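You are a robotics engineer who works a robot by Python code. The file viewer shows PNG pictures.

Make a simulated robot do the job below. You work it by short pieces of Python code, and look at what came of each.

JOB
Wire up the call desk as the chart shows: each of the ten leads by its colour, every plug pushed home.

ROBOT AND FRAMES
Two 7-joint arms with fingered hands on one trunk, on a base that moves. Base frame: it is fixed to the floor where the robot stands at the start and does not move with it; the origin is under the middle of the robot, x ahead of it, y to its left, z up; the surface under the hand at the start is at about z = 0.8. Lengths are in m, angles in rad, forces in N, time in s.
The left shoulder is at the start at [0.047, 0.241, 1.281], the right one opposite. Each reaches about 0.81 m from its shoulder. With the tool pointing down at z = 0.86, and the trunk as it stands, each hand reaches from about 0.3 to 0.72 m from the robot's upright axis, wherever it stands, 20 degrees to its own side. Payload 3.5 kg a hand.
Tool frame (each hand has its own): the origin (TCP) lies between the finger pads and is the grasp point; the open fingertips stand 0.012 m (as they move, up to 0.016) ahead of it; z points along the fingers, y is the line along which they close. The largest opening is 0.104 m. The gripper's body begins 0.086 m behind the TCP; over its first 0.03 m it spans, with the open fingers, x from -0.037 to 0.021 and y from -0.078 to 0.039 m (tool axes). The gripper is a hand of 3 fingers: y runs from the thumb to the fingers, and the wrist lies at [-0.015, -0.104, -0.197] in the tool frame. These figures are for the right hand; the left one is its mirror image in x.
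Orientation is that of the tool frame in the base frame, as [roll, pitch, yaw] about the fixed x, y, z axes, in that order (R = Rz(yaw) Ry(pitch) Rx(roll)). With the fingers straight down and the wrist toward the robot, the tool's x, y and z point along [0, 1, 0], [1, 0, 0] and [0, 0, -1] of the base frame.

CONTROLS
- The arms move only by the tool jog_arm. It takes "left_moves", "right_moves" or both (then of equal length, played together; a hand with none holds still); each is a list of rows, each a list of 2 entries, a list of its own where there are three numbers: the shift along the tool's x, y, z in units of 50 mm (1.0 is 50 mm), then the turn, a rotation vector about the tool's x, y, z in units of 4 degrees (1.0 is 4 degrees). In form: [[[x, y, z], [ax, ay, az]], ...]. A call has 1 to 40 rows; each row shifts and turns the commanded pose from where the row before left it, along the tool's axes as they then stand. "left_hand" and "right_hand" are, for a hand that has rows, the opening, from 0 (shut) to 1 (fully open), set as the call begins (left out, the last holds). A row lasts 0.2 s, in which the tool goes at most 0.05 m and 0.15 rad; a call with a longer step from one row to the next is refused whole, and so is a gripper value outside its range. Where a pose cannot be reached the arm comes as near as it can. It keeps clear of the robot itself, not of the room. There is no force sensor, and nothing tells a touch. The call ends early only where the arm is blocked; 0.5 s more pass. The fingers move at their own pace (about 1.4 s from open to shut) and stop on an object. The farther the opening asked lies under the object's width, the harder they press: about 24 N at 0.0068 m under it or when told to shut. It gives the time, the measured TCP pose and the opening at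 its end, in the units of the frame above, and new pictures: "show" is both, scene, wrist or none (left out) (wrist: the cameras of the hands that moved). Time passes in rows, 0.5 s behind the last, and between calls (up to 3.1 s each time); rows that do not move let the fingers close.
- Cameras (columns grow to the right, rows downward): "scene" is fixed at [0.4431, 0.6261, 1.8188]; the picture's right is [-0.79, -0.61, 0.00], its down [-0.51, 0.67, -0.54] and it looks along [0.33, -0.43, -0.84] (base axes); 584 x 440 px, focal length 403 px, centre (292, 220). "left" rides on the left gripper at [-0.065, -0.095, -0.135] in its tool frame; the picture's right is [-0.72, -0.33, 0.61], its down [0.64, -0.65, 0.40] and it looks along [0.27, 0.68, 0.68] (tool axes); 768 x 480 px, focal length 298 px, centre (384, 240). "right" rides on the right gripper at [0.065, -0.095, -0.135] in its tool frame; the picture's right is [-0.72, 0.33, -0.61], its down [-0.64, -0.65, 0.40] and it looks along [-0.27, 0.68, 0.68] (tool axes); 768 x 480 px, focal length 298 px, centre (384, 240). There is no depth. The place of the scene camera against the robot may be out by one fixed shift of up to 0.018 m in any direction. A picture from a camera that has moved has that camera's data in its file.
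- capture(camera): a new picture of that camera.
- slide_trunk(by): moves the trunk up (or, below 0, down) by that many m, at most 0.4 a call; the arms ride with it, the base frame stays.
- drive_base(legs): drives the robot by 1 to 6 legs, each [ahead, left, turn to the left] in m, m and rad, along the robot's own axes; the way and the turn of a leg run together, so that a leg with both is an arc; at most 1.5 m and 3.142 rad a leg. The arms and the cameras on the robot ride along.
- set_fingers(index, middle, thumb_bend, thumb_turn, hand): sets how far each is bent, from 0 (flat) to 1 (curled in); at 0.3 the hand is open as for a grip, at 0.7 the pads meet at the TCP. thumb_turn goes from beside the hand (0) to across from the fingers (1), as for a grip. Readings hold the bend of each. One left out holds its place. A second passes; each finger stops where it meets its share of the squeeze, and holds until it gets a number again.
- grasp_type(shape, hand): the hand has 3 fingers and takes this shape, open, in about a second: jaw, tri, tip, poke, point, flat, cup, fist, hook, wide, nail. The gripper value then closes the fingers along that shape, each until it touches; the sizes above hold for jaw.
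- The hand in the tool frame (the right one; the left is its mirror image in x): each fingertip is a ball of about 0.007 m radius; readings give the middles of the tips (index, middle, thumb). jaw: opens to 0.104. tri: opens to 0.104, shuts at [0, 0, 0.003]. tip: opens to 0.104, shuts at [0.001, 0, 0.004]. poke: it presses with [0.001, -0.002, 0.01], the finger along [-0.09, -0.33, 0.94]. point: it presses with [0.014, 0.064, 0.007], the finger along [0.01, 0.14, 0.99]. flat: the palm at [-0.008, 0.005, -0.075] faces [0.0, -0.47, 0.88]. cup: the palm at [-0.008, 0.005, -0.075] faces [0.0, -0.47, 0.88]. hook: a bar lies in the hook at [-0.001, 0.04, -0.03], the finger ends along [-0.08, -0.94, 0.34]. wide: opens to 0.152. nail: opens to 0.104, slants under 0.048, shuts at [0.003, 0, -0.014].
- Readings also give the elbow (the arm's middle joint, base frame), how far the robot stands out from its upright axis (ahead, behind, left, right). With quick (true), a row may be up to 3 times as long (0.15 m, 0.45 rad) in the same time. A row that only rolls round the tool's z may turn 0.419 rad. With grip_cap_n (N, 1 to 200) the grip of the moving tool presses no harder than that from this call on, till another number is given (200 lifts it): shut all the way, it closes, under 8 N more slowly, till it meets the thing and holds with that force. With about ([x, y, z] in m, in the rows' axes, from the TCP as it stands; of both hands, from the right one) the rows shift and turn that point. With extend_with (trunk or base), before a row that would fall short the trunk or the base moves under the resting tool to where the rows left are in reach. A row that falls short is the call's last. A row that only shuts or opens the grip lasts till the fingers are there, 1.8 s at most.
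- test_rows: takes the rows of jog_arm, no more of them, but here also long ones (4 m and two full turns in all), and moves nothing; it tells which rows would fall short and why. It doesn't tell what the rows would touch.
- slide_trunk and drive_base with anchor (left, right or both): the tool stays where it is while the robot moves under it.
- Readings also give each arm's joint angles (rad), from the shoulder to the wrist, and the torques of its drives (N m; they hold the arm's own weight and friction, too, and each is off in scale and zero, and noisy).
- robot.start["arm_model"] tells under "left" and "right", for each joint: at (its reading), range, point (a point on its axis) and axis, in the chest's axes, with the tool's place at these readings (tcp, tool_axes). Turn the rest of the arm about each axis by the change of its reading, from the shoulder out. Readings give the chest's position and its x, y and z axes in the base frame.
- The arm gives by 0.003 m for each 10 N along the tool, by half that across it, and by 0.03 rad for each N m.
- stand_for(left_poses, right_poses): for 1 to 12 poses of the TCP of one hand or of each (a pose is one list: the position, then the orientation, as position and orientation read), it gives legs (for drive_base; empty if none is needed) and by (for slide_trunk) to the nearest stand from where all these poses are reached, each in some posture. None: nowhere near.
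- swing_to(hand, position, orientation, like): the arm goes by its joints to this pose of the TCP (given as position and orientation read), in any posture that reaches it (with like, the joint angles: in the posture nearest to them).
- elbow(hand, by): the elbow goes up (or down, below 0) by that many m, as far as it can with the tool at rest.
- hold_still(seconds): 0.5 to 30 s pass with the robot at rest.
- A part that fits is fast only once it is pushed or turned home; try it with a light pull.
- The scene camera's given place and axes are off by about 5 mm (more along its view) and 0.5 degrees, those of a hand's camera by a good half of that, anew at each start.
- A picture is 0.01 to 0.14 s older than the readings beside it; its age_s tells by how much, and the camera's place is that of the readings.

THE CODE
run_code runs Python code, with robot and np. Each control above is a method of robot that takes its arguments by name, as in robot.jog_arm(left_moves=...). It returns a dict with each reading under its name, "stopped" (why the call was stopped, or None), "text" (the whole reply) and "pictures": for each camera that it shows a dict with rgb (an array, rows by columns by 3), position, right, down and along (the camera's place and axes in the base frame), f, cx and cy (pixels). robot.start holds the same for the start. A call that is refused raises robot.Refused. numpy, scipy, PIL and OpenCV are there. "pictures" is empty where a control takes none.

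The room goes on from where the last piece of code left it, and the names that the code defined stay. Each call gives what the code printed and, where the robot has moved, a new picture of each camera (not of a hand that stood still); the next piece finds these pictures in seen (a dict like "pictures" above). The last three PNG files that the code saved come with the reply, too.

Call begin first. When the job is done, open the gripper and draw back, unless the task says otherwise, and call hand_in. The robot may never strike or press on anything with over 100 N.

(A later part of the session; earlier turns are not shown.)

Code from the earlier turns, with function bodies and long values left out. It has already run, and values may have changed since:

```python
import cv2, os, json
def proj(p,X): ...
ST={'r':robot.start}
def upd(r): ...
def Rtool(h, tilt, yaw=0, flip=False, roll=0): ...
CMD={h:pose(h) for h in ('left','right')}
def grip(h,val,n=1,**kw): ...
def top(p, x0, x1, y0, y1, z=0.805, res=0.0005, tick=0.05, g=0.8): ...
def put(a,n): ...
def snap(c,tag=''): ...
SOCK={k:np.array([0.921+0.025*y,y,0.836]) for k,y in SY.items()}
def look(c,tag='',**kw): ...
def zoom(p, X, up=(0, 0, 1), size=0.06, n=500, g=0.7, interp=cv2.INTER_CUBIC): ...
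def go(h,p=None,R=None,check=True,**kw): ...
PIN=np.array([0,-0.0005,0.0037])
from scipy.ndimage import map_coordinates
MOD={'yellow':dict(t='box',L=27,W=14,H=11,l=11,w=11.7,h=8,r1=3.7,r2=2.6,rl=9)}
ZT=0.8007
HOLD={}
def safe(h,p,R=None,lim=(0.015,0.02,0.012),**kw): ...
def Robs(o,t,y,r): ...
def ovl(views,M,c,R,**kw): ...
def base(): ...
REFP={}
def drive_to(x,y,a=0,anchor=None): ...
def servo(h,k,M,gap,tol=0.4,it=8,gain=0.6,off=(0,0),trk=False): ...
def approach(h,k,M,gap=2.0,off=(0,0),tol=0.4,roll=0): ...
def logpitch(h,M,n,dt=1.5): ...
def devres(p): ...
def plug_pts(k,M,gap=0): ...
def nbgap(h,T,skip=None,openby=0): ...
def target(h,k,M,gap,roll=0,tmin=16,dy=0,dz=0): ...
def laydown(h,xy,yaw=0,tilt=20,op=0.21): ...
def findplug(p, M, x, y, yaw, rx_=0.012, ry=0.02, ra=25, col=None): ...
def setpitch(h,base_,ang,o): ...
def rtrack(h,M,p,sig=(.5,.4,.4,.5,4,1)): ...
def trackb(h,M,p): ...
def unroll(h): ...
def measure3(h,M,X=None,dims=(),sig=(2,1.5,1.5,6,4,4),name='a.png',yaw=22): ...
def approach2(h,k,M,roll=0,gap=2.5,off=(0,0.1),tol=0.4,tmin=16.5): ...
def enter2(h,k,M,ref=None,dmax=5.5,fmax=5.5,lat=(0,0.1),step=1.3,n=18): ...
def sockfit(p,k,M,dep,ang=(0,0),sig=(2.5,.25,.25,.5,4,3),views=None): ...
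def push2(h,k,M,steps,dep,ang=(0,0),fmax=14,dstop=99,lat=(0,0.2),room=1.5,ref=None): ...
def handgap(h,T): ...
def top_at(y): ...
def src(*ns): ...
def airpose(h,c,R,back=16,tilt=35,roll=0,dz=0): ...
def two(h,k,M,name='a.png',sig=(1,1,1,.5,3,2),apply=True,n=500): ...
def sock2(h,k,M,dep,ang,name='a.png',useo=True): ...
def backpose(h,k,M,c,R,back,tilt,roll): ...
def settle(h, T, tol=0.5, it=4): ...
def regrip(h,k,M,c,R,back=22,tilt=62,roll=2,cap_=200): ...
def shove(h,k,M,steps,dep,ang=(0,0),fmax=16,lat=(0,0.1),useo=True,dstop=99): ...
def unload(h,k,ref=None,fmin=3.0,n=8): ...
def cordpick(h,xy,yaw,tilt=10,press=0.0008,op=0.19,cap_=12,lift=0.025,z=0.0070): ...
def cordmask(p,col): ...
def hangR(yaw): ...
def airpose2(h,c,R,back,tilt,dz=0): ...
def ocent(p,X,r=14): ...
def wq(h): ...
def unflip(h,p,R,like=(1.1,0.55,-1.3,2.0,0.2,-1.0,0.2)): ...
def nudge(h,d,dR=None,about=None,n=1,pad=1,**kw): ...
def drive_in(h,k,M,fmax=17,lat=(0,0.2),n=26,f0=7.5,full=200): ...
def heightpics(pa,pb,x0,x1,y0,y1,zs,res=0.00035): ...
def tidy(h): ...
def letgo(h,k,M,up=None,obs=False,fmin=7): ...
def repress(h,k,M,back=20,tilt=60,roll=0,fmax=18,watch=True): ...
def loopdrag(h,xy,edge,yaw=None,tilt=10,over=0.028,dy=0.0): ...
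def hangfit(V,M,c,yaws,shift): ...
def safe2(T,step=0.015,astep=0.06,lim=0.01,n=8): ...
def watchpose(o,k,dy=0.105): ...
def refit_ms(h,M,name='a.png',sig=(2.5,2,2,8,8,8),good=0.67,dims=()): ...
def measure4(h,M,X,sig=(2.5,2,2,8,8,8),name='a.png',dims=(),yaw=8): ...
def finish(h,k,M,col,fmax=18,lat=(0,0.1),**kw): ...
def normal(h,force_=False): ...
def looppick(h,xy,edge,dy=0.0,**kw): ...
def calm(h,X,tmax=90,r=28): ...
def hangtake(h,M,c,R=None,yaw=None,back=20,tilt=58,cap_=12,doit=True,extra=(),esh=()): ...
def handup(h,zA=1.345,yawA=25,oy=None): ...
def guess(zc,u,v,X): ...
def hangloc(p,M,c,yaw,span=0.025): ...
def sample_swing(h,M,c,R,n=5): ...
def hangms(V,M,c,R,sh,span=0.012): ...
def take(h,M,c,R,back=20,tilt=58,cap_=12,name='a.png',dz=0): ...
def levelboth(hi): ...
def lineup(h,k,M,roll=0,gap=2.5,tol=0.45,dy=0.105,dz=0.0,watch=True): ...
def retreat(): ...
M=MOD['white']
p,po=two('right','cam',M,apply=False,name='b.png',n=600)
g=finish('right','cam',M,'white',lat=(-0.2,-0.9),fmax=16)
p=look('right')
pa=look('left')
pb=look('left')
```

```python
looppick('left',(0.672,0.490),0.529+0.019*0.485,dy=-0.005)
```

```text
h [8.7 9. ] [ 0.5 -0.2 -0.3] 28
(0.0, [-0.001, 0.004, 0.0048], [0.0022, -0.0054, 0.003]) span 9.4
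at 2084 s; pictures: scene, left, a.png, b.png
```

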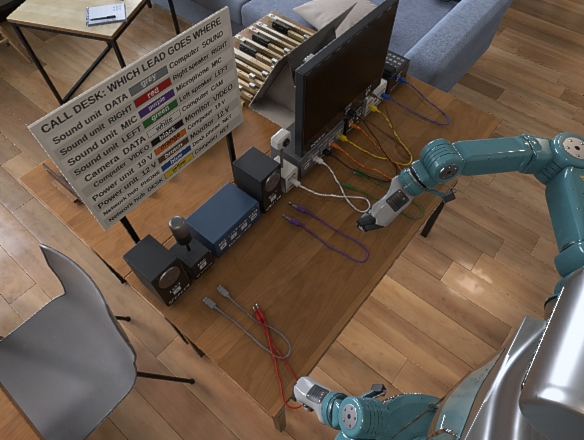

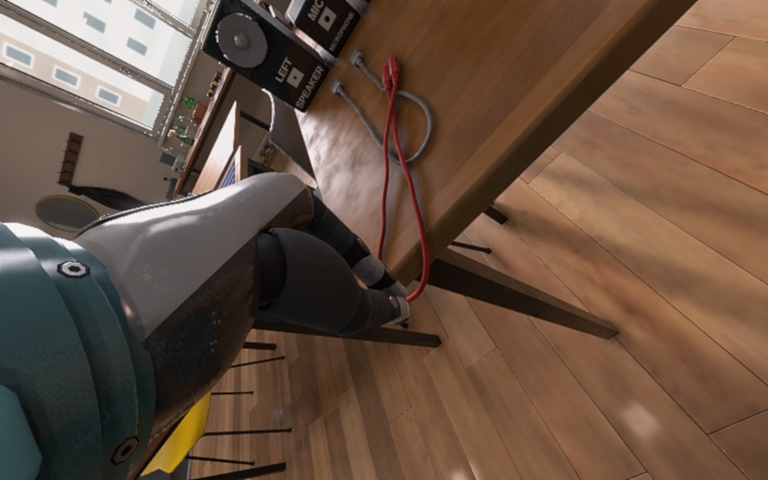

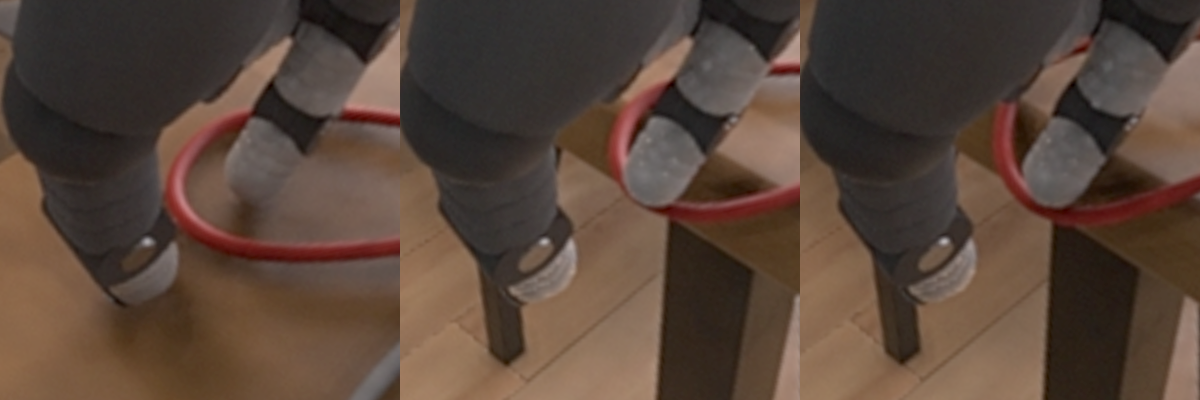

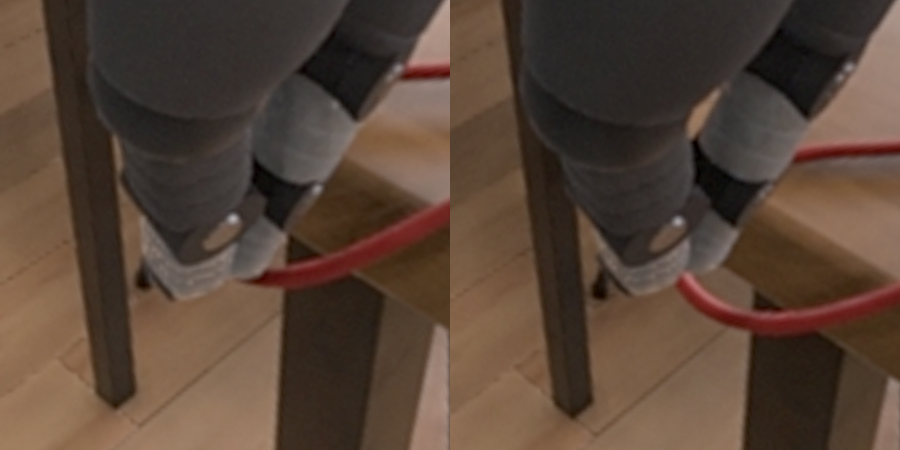

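```python
print(CMD['left'][0]);grip('left',0.2,n=3,grip_cap_n=200)
go('left',CMD['left'][0]+[0.0,0.0,0.012],step=0.008,pad=1);pa=look('left')
safe('right',[0.56,0.37,0.86],Robs('right',30,10,0),pad=1);pb=look('right');print(pa['nk'],pb['nk'])
X=np.array([0.51,0.485,0.80]);Z1_=[zoom(p,X,size=0.1,n=600,g=0.6) for p in(pa,pb)];put(np.hstack([z['rgb'] for z in Z1_]),'a.png')
```

```text
[0.4972 0.4844 0.8305]
0 0
at 2091 s; pictures: scene, right, left, a.png
```

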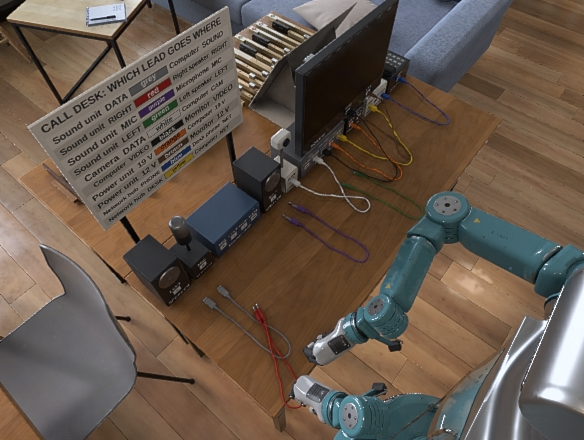

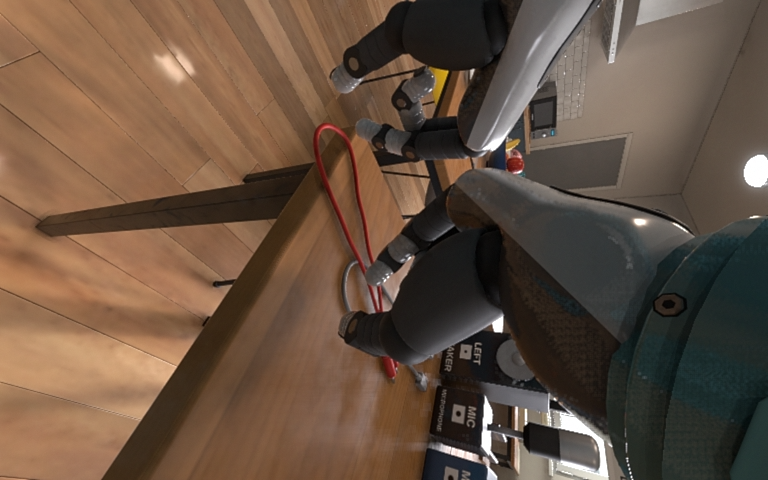

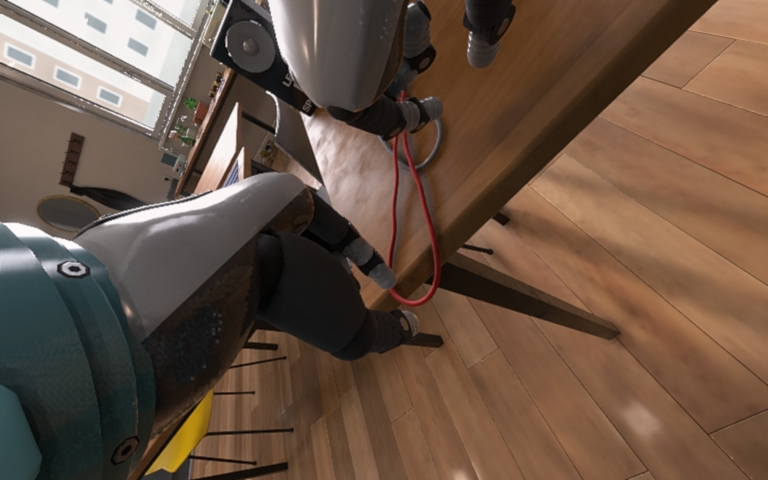

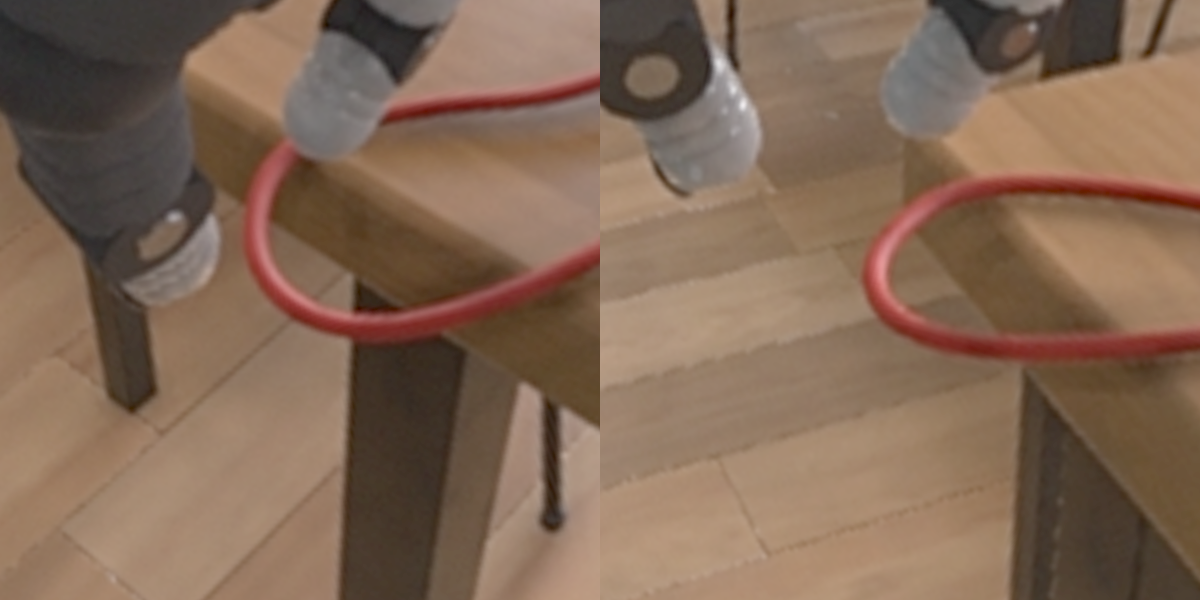

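```python
def redness(p,X):
    u=proj(p,X)-.5;im=p['rgb'].astype(float)
    v=np.stack([map_coordinates(im[...,c],[u[...,1],u[...,0]],order=1) for c in range(3)],-1)
    return (v[...,0]-v[...,1]*1.0)/(v.sum(-1)+20)
for y in np.arange(0.470,0.506,0.005):
    xs=np.arange(0.49,0.53,0.0004);zs=np.arange(0.785,0.815,0.0004);G=np.stack(np.meshgrid(xs,[y],zs,indexing='ij'),-1)[:,0]
    s=np.minimum(redness(pa,G),redness(pb,G));s=cv2.GaussianBlur(s,(0,0),2);i,j=np.unravel_index(s.argmax(),s.shape);print('%.3f x %.4f z %.1f s %.2f'%(y,xs[i],(zs[j]-ZT)*1e3,s.max()))
put(heightpics(pa,pb,0.56,0.48,0.53,0.44,[-0.004,-0.001,0.002,0.005],res=0.0003),'a.png')
```

```text
0.470 x 0.5152 z -1.7 s 0.47
0.475 x 0.5128 z -3.3 s 0.46
0.480 x 0.5124 z -5.7 s 0.45
0.485 x 0.5136 z -8.9 s 0.44
0.490 x 0.5160 z -12.9 s 0.45
0.495 x 0.5172 z -15.7 s 0.40
0.500 x 0.5148 z 2.7 s 0.33
0.505 x 0.5248 z 3.5 s 0.33
at 2091 s; pictures: a.png
```

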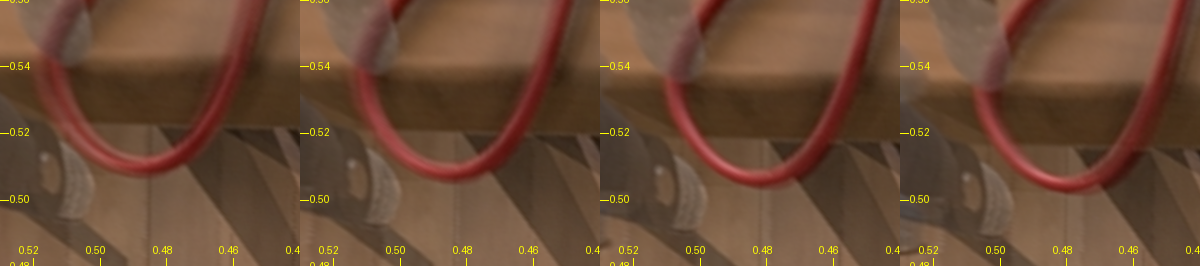

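```python
Rg=CMD['left'][1];P=np.array([0.507,0.4825,ZT-0.001])-Rg@PIN
go('left',P+[0,0,0.02],step=0.008,pad=1,left_hand=0.18) if False else go('left',P+[0,0,0.02],step=0.008,pad=1,grip=0.18)
go('left',P,step=0.004,pad=1);pa=look('left')
safe('right',[0.52,0.38,0.83],Robs('right',30,10,-15),lim=(0.008,0.012,0.01),pad=1);pb=look('right')
Z1_=[zoom(p,[0.507,0.4825,ZT],size=0.07,n=600,g=0.6) for p in(pa,pb)];put(np.hstack([z['rgb'] for z in Z1_]),'a.png')
```

```text
Traceback (most recent call last):
  File "code240", line 5, in <module>
    safe('right',[0.52,0.38,0.83],Robs('right',30,10,-15),lim=(0.008,0.012,0.01),pad=1);pb=look('right')
    ~~~~^^^^^^^^^^^^^^^^^^^^^^^^^^^^^^^^^^^^^^^^^^^^^^^^^^^^^^^^^^^^^^^^^^^^^^^^^^^^^^^
  File "code30", line 11, in safe
    if (m<lim).any():raise RuntimeError('clearance %s'%m)
                     ^^^^^^^^^^^^^^^^^^^^^^^^^^^^^^^^^^^^
RuntimeError: clearance [0.3579 0.0138 0.0054]
at 2094 s; pictures: scene, left
```

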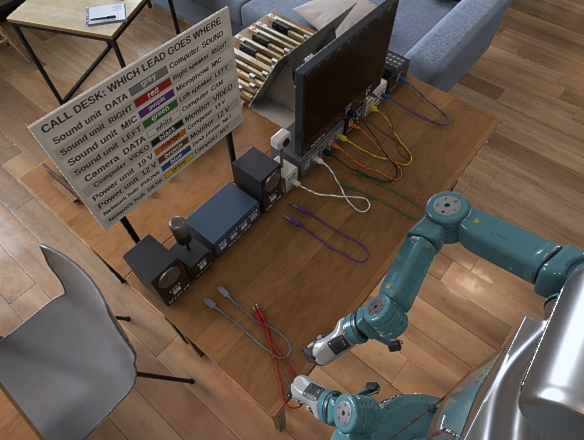

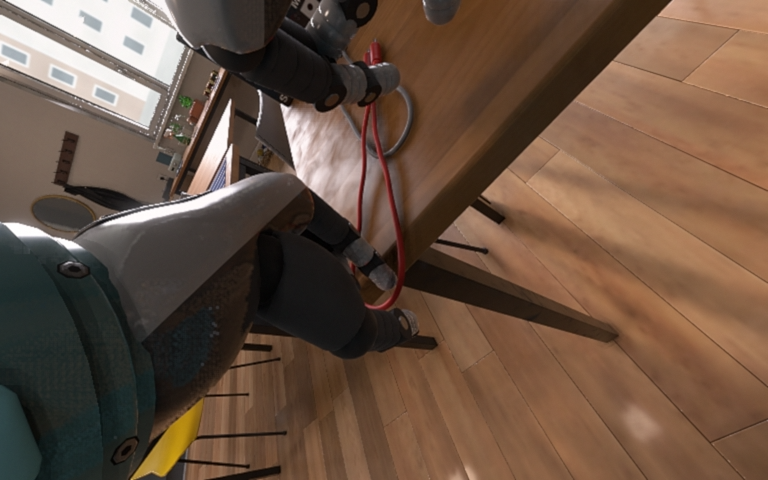

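```python
pb=look('right')
Z1_=[zoom(p,[0.507,0.4825,ZT],size=0.07,n=600,g=0.6) for p in(pa,pb)];put(np.hstack([z['rgb'] for z in Z1_]),'a.png')
```

```text
at 2094 s; pictures: a.png
```

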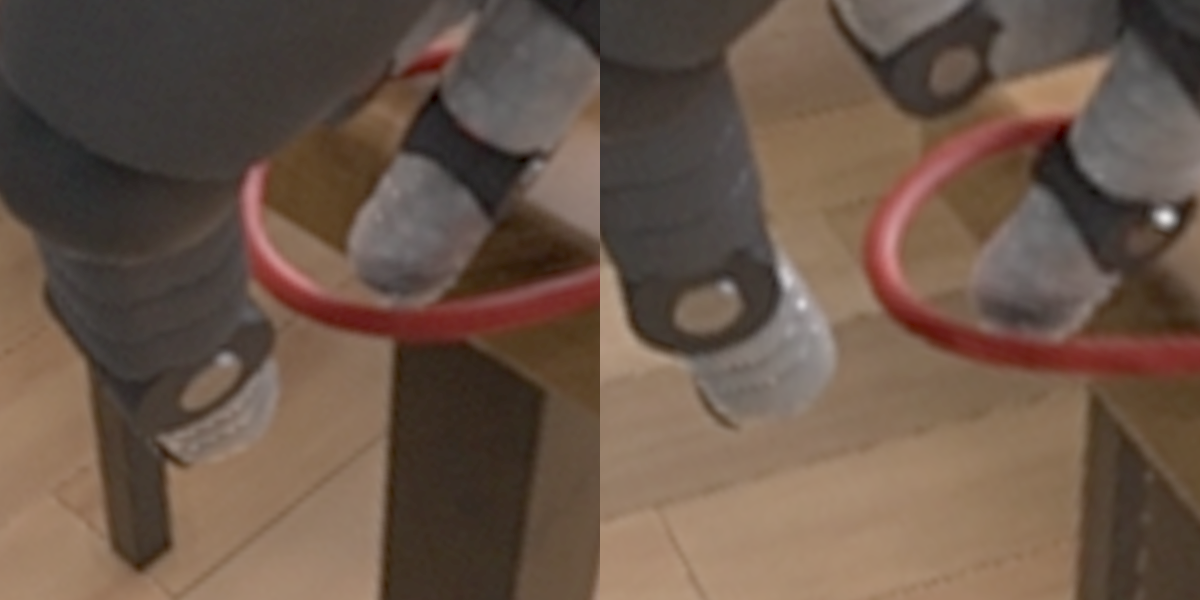

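```python
grip('left',0,n=5,grip_cap_n=12);p1=look('right');t=ST['r']['left_fingertips'];print(wq('left'),'span %.1f'%((t[0][1]-t[2][1])*1e3))
go('left',CMD['left'][0]+[-0.004,0.0,0.022],step=0.006,pad=1);p2=look('right');t=ST['r']['left_fingertips'];print(wq('left'),'span %.1f'%((t[0][1]-t[2][1])*1e3))
put(np.hstack([zoom(p,[0.507,0.4825,ZT+0.005],size=0.08,n=600,g=0.6)['rgb'] for p in(p1,p2)]),'a.png')
```

```text
(0.0, [-0.0009, 0.0062, 0.0061], [0.0007, -0.0084, 0.0031]) span 14.6
(0.0, [-0.0009, 0.0062, 0.0061], [0.0007, -0.0084, 0.0031]) span 14.6
at 2098 s; pictures: scene, left, a.png
```

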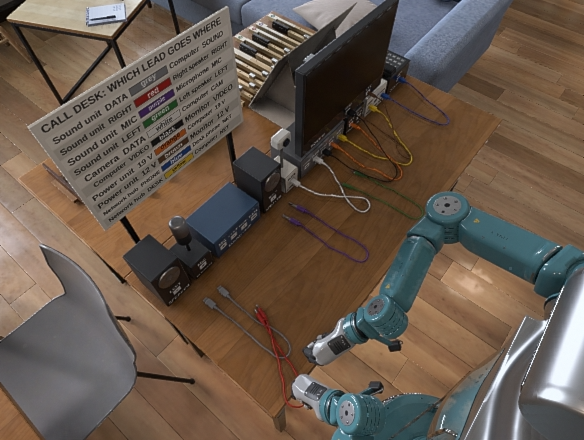

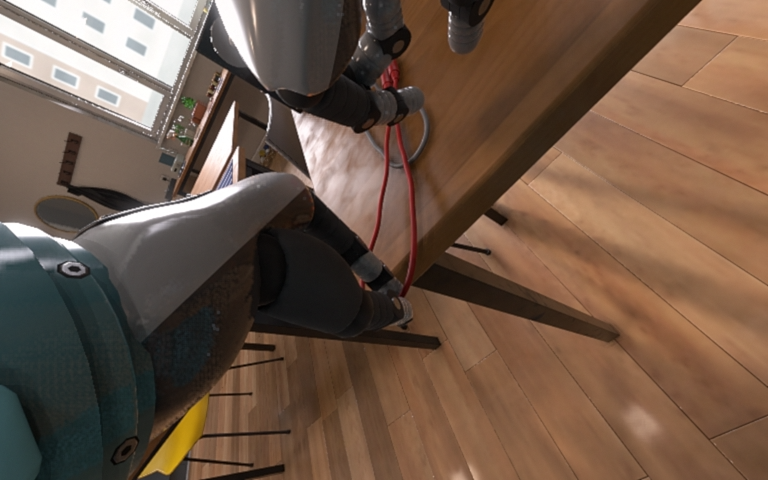

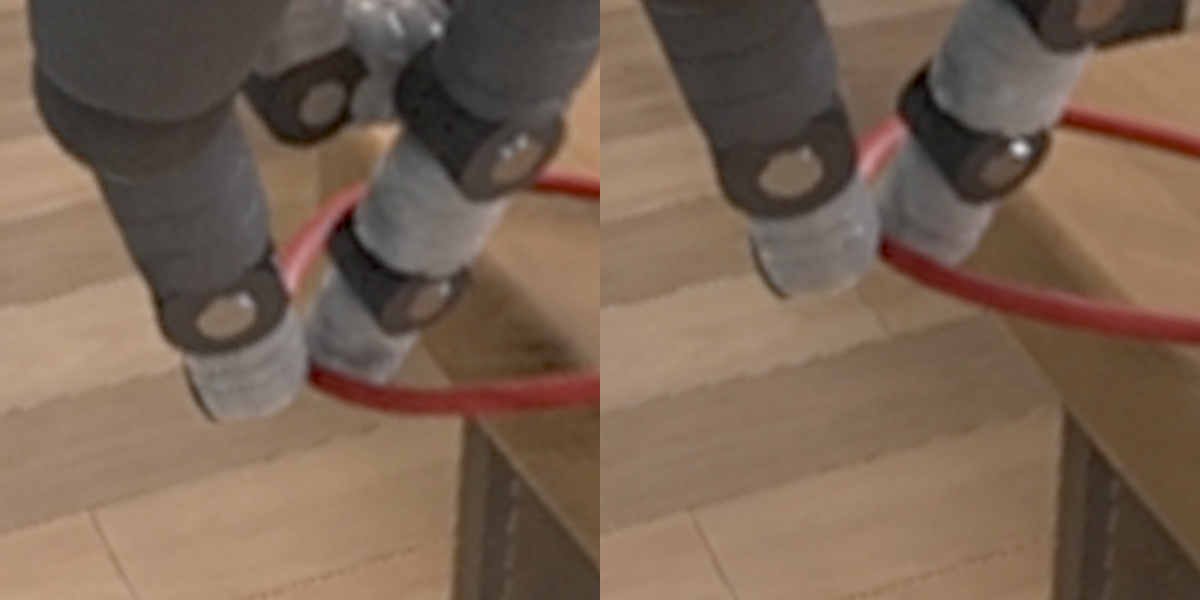

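```python
go('right',[0.60,0.27,0.90],step=0.012);safe('right',[0.62,0.15,0.98],Robs('right',30,15,0))
safe('left',[0.52,0.48,0.90],step=0.008,lim=(0.01,0.0,0.01))
safe('left',[0.58,0.46,1.0],Rtool('left',15,yaw=60),step=0.008,astep=0.05)
safe('left',[0.62,0.43,1.10],Rtool('left',20,yaw=25),step=0.008,astep=0.05)
safe('left',[0.57,0.35,1.18],Rtool('left',25,yaw=-5),step=0.008,astep=0.05,pad=1)
t=ST['r']['left_fingertips'];print(wq('left'),'span %.1f'%((t[0][1]-t[2][1])*1e3),ST['r']['left_joint angles'])
```

```text
(0.0, [-0.0045, 0.0029, 0.004], [-0.0011, -0.0058, 0.004]) span 8.7 [1.747, 0.438, -0.782, 1.836, 1.588, -1.592, -0.405]
at 2115 s; pictures: scene, right, left
```

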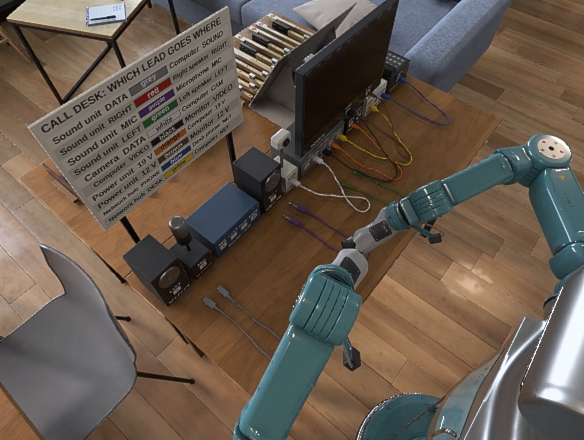

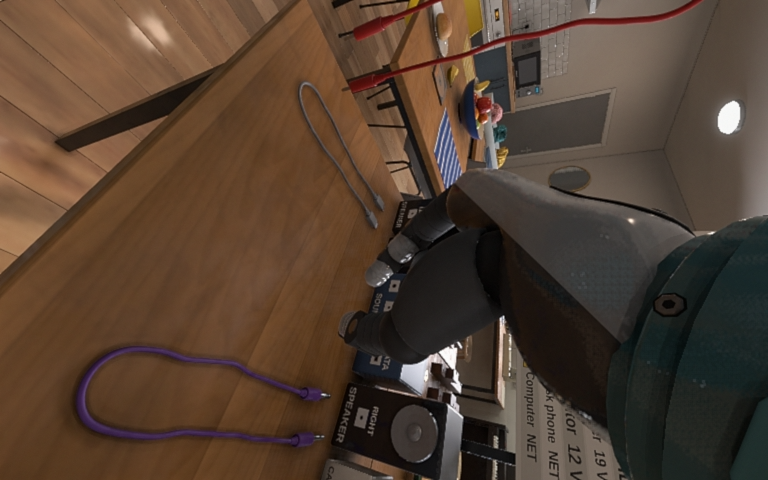

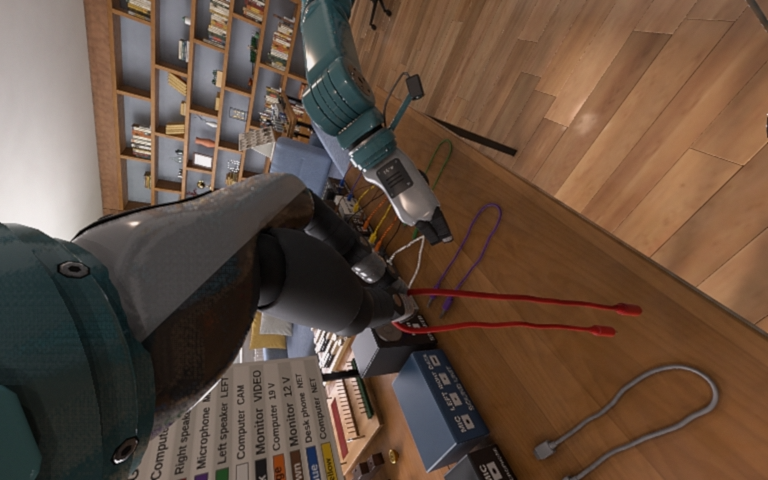

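```python
pl=look('left');put(zoom(pl,pl['tool'][0],size=0.08,n=500,g=0.6)['rgb'],'b.png')
drive_to(0.24,0.156);print(base(),CMD['left'][0],CMD['right'][0])
safe('right',CMD['left'][0]+[0.03,-0.15,-0.01],Robs('right',35,15,0),pad=1);p=look('right');put(zoom(p,CMD['left'][0],size=0.1,n=600,g=0.6)['rgb'],'c.png')
safe('right',[0.75,CMD['left'][0][1]-0.17,0.95],Robs('right',30,15,0),pad=2)
X=CMD['left'][0]+[0,0,-0.28];calm('right',X,tmax=20,r=40);pr=look('right');zc=zoom(pr,X,size=0.16,n=640,g=0.55);put(zc['rgb'],'a.png');print(pr['nk'])
t=ST['r']['left_fingertips'];print('span %.1f'%((t[0][1]-t[2][1])*1e3),ST['r']['left_joint angles'])
```

```text
base [0.2439, 0.1556, -0.003]
[ 0.2439  0.1556 -0.003 ] [0.7091 0.2012 1.1782] [0.7581 0.0027 0.9814]
  t 2 change 12.5
  t 12 change 6.9
  t 22 change 5.9
15
span 8.7 [1.742, 0.44, -0.785, 1.836, 1.585, -1.592, -0.405]
at 2146 s; pictures: scene, right, left, b.png, c.png, a.png
```

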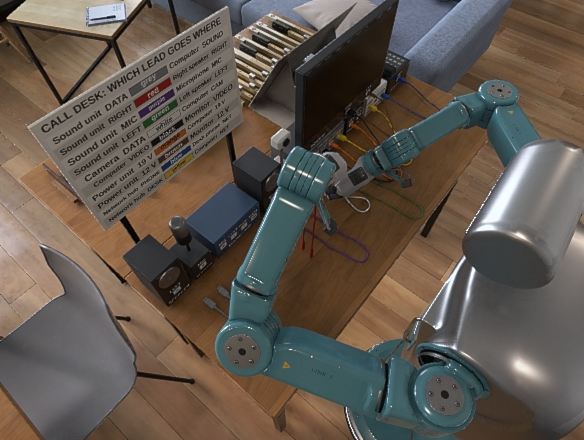

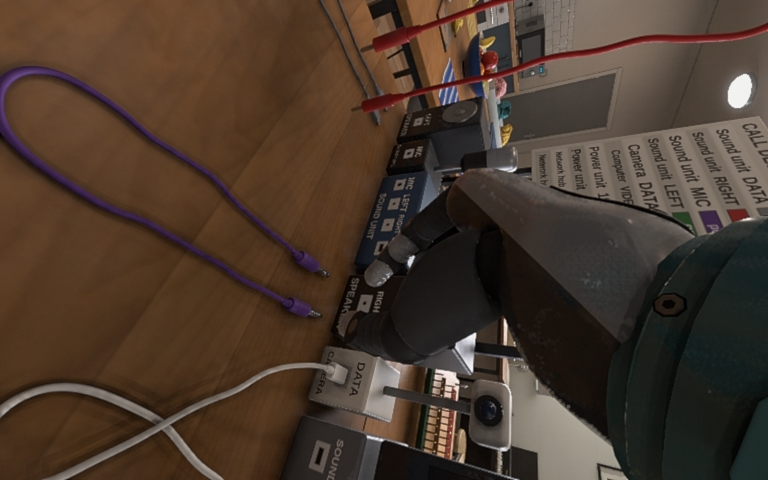

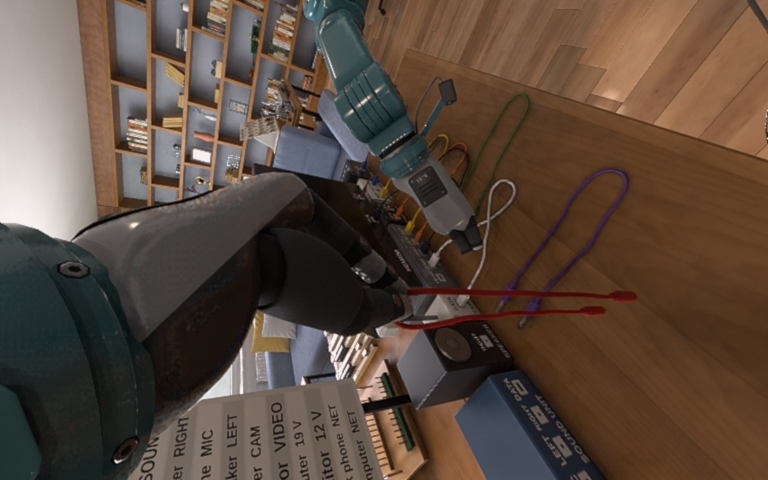

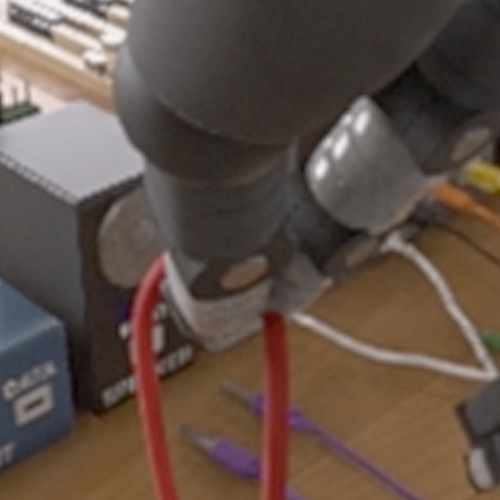

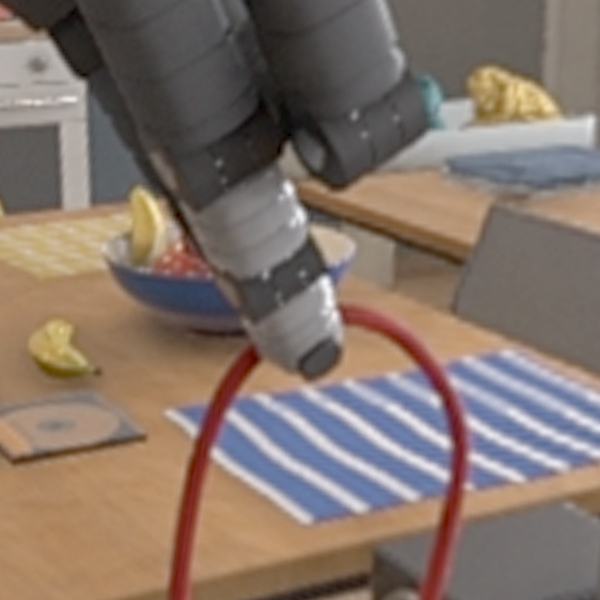

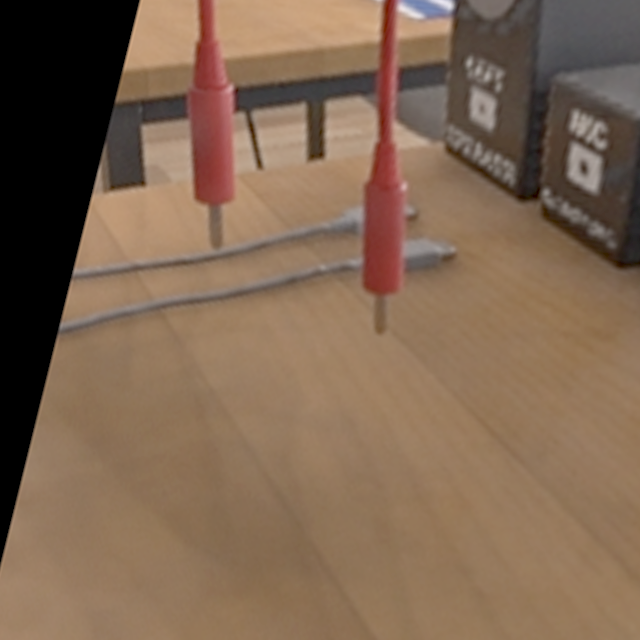

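```python
M=MOD['red'];c0=guess(zc,215,201,X);print(c0)
c,R=hangloc(pr,M,c0,[-85]);put(ovl([pr],M,c,R,n=400,g=0.6),'c.png')
c,R=hangtake('right',M,c,R,back=20,tilt=58,cap_=12,doit=False,extra=[pr],esh=[0.8]);print(c,np.degrees(np.arctan2(R[1,2],R[0,2])))
```

```text
[0.6857 0.2091 0.9313]
hang at [0.6899 0.222  0.9265] yaw -85 q 0.75
fit c [0.6898 0.2215 0.9268] rpy [-136.8   89.5  138.2] n 149 q 0.75 sd [0.8 0.8 1.8 0.  1.8 0.8] {} sh [0.]
fit c [0.6895 0.2181 0.9275] rpy [173.3  89.7  88.3] n 266 q 0.75 sd [0.8 0.4 0.3 0.  0.5 0.4] {} sh [0. 1.]
fit c [0.6891 0.2172 0.9278] rpy [173.4  89.9  88.4] n 395 q 0.74 sd [0.6 0.4 0.2 0.  0.3 0.3] {} sh [0.  0.6 0.9]
nk 0 1 q [1.347, 0.51, -1.351, 2.192, 0.639, -1.26, 1.747]
NOT TAKEN
[0.6891 0.2172 0.9278] -85.00162795139846
at 2151 s; pictures: scene, right, c.png, b.png
```

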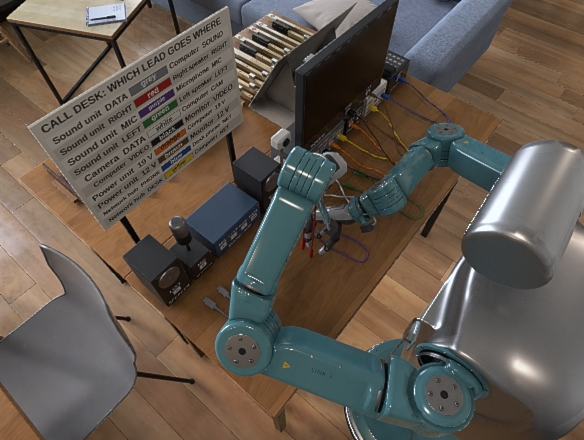

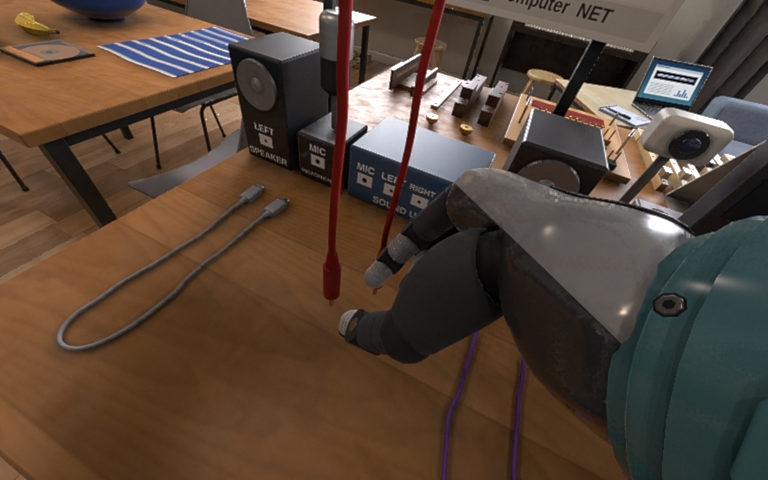

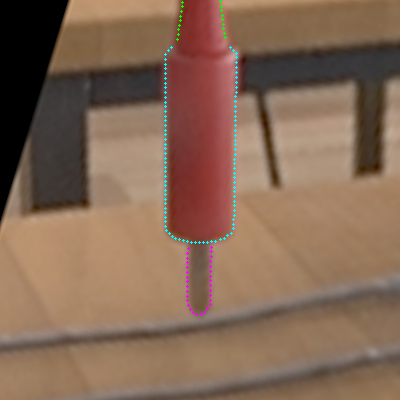

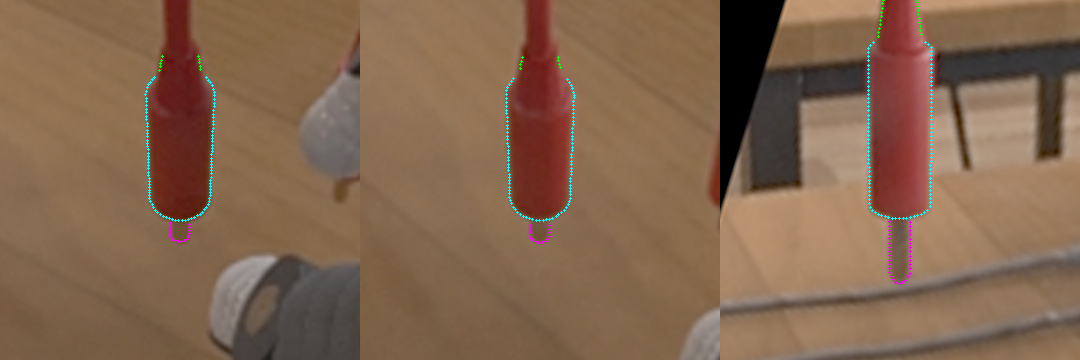

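```python
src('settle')
p0,p1=take('right',M,c,R,20,58,12)
t=ST['r']['right_fingertips'];print('span %.1f'%((t[0][1]-t[2][1])*1e3))
```

```text
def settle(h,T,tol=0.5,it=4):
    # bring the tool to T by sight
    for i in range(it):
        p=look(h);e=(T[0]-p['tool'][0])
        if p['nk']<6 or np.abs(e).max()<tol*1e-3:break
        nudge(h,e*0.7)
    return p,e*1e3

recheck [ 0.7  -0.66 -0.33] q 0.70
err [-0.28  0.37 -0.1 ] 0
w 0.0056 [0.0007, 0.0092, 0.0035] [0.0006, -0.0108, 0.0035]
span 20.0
at 2156 s; pictures: scene, right, a.png
```

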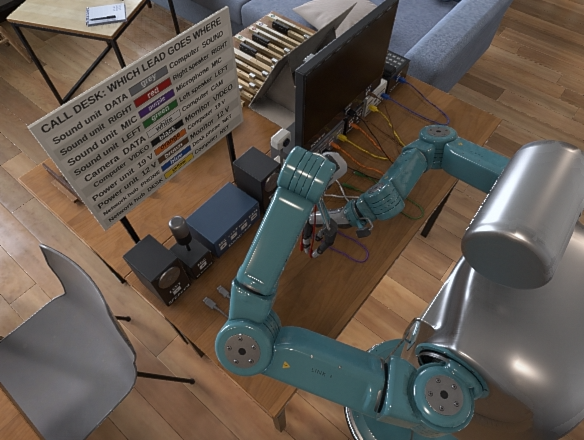

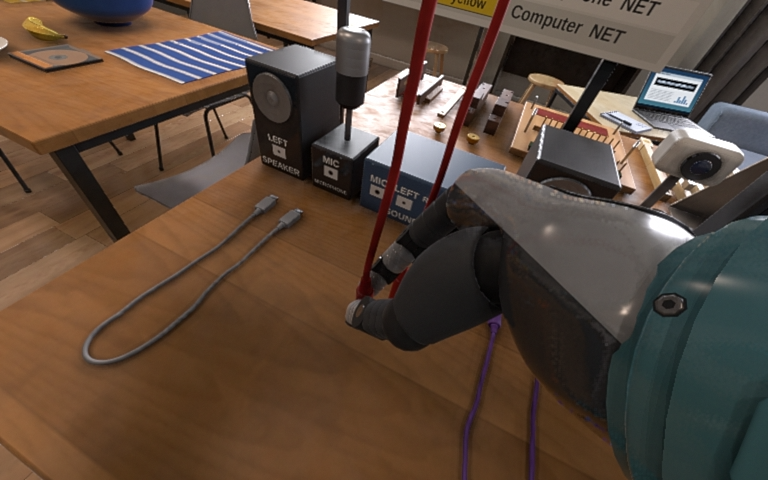

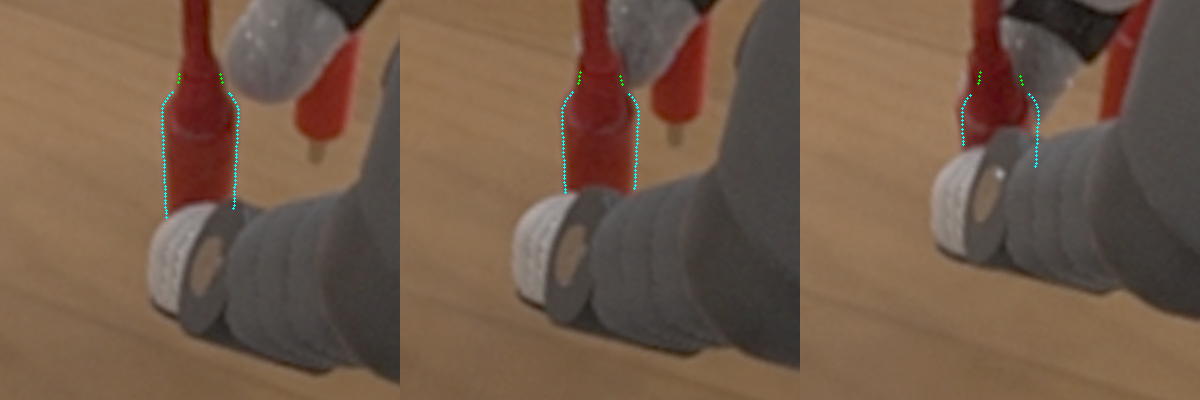

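```python
def calm(h,X,tmax=35,r=28,th=14):
    t0=ST['r']['clock']
    while True:
        A=[]
        for dt in(0.5,0.75,0.8):
            upd(robot.hold_still(seconds=dt));p=snap(h);u=proj(p,X).astype(int);A.append(cv2.GaussianBlur(p['rgb'][max(0,u[1]-r):u[1]+r,max(0,u[0]-r):u[0]+r].astype(np.float32),(0,0),1.0))
        d=max(np.percentile(np.abs(a-b).max(2),99.5) for a,b in((A[0],A[1]),(A[1],A[2]),(A[0],A[2])));print('  t %.0f change %.1f'%(ST['r']['clock']-t0,d))
        if (d<th and ST['r']['clock']-t0>8) or ST['r']['clock']-t0>tmax:return d
        upd(robot.hold_still(seconds=6))
pr,zc=handup('right',zA=1.35,yawA=25)
```

```text
(0.0059, [0.0022, 0.0087, 0.0046], [-0.0009, -0.0113, 0.0028])
  t 2 change 8.9
  t 10 change 18.2
  t 19 change 8.0
(0.0057, [0.0022, 0.0087, 0.0046], [-0.001, -0.0103, 0.0035]) [0.948, 0.902, -0.787, 2.267, 0.927, -1.145, -0.435] 20
at 2193 s; pictures: scene, right, left, a.png
```

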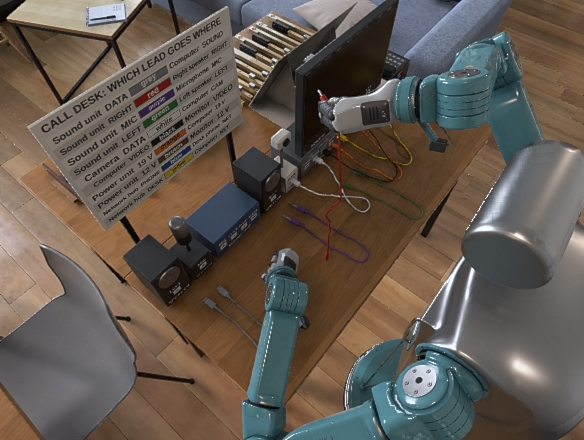

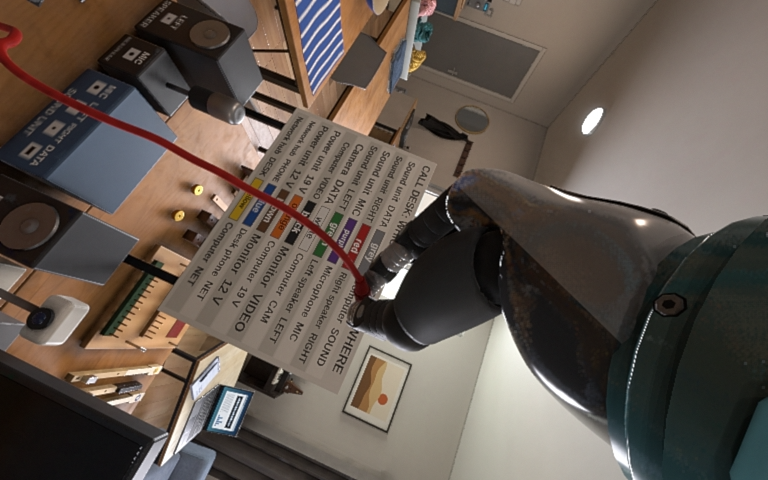

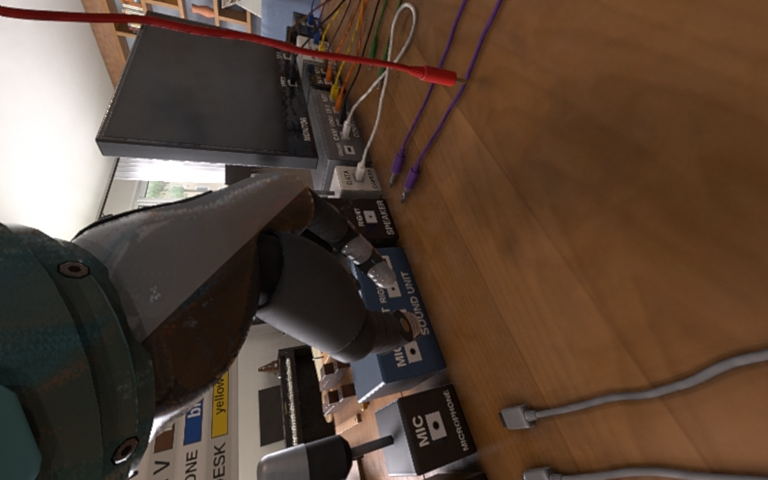

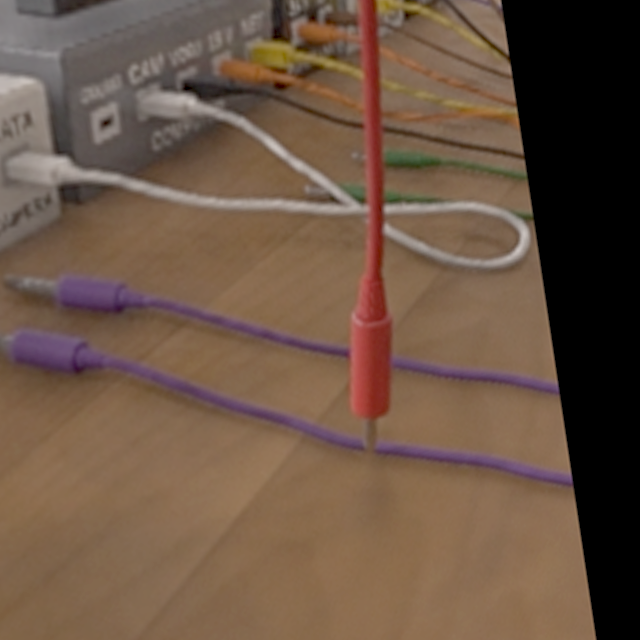

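```python
b=base();X=np.array([0.675+b[0]-0.238,b[1]+0.025,0.89])
c0=guess(zc,371,412,X);print(c0)
c,R=hangloc(pr,M,c0,[85],span=0.033);put(ovl([pr],M,c,R,n=400,g=0.6),'c.png')
c,R=hangtake('left',M,c,R,back=20,tilt=58,cap_=12,doit=True,extra=[pr],esh=[0.8])
t=ST['r']['left_fingertips'];sp=(t[0][1]-t[2][1])*1e3;print('span %.1f'%sp)
if 'left' in HOLD and sp>18:levelboth('right')
```

```text
[0.6669 0.1751 0.8662]
hang at [0.6691 0.1696 0.8632] yaw 85 q 0.75
fit c [0.6689 0.1702 0.8637] rpy [ 164.6   89.1 -110.4] n 138 q 0.75 sd [1.2 0.7 1.5 0.  1.8 0.9] {} sh [0.]
fit c [0.6694 0.1699 0.8637] rpy [ 171.9   88.9 -103.1] n 250 q 0.77 sd [0.9 0.5 0.3 0.  0.5 0.4] {} sh [0.  0.4]
fit c [0.6698 0.1694 0.8633] rpy [ 163.3   89.1 -111.7] n 373 q 0.75 sd [0.7 0.4 0.2 0.  0.3 0.3] {} sh [0.  0.3 0.6]
nk 3 15 q [0.482, 0.454, -0.621, 2.313, 0.466, -1.375, 1.063]
recheck [0.42 0.46 0.49] q 0.69
err [-1.53  0.1   0.1 ] 4
w 0.0068 [-0.0023, 0.0102, 0.0042] [0.0005, -0.0104, 0.0033]
span 20.6
(0.0067, [-0.0023, 0.0102, 0.0042], [-0.0011, -0.0107, 0.0031]) (0.0054, [0.0022, 0.0087, 0.0046], [-0.0014, -0.0099, 0.0032]) [1.178, 0.857, -1.061, 2.396, 0.613, -1.004, -0.4] [1.501, 1.129, -1.297, 2.417, 0.794, -0.754, -0.38]
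at 2214 s; pictures: scene, right, left, c.png, b.png, a.png
```

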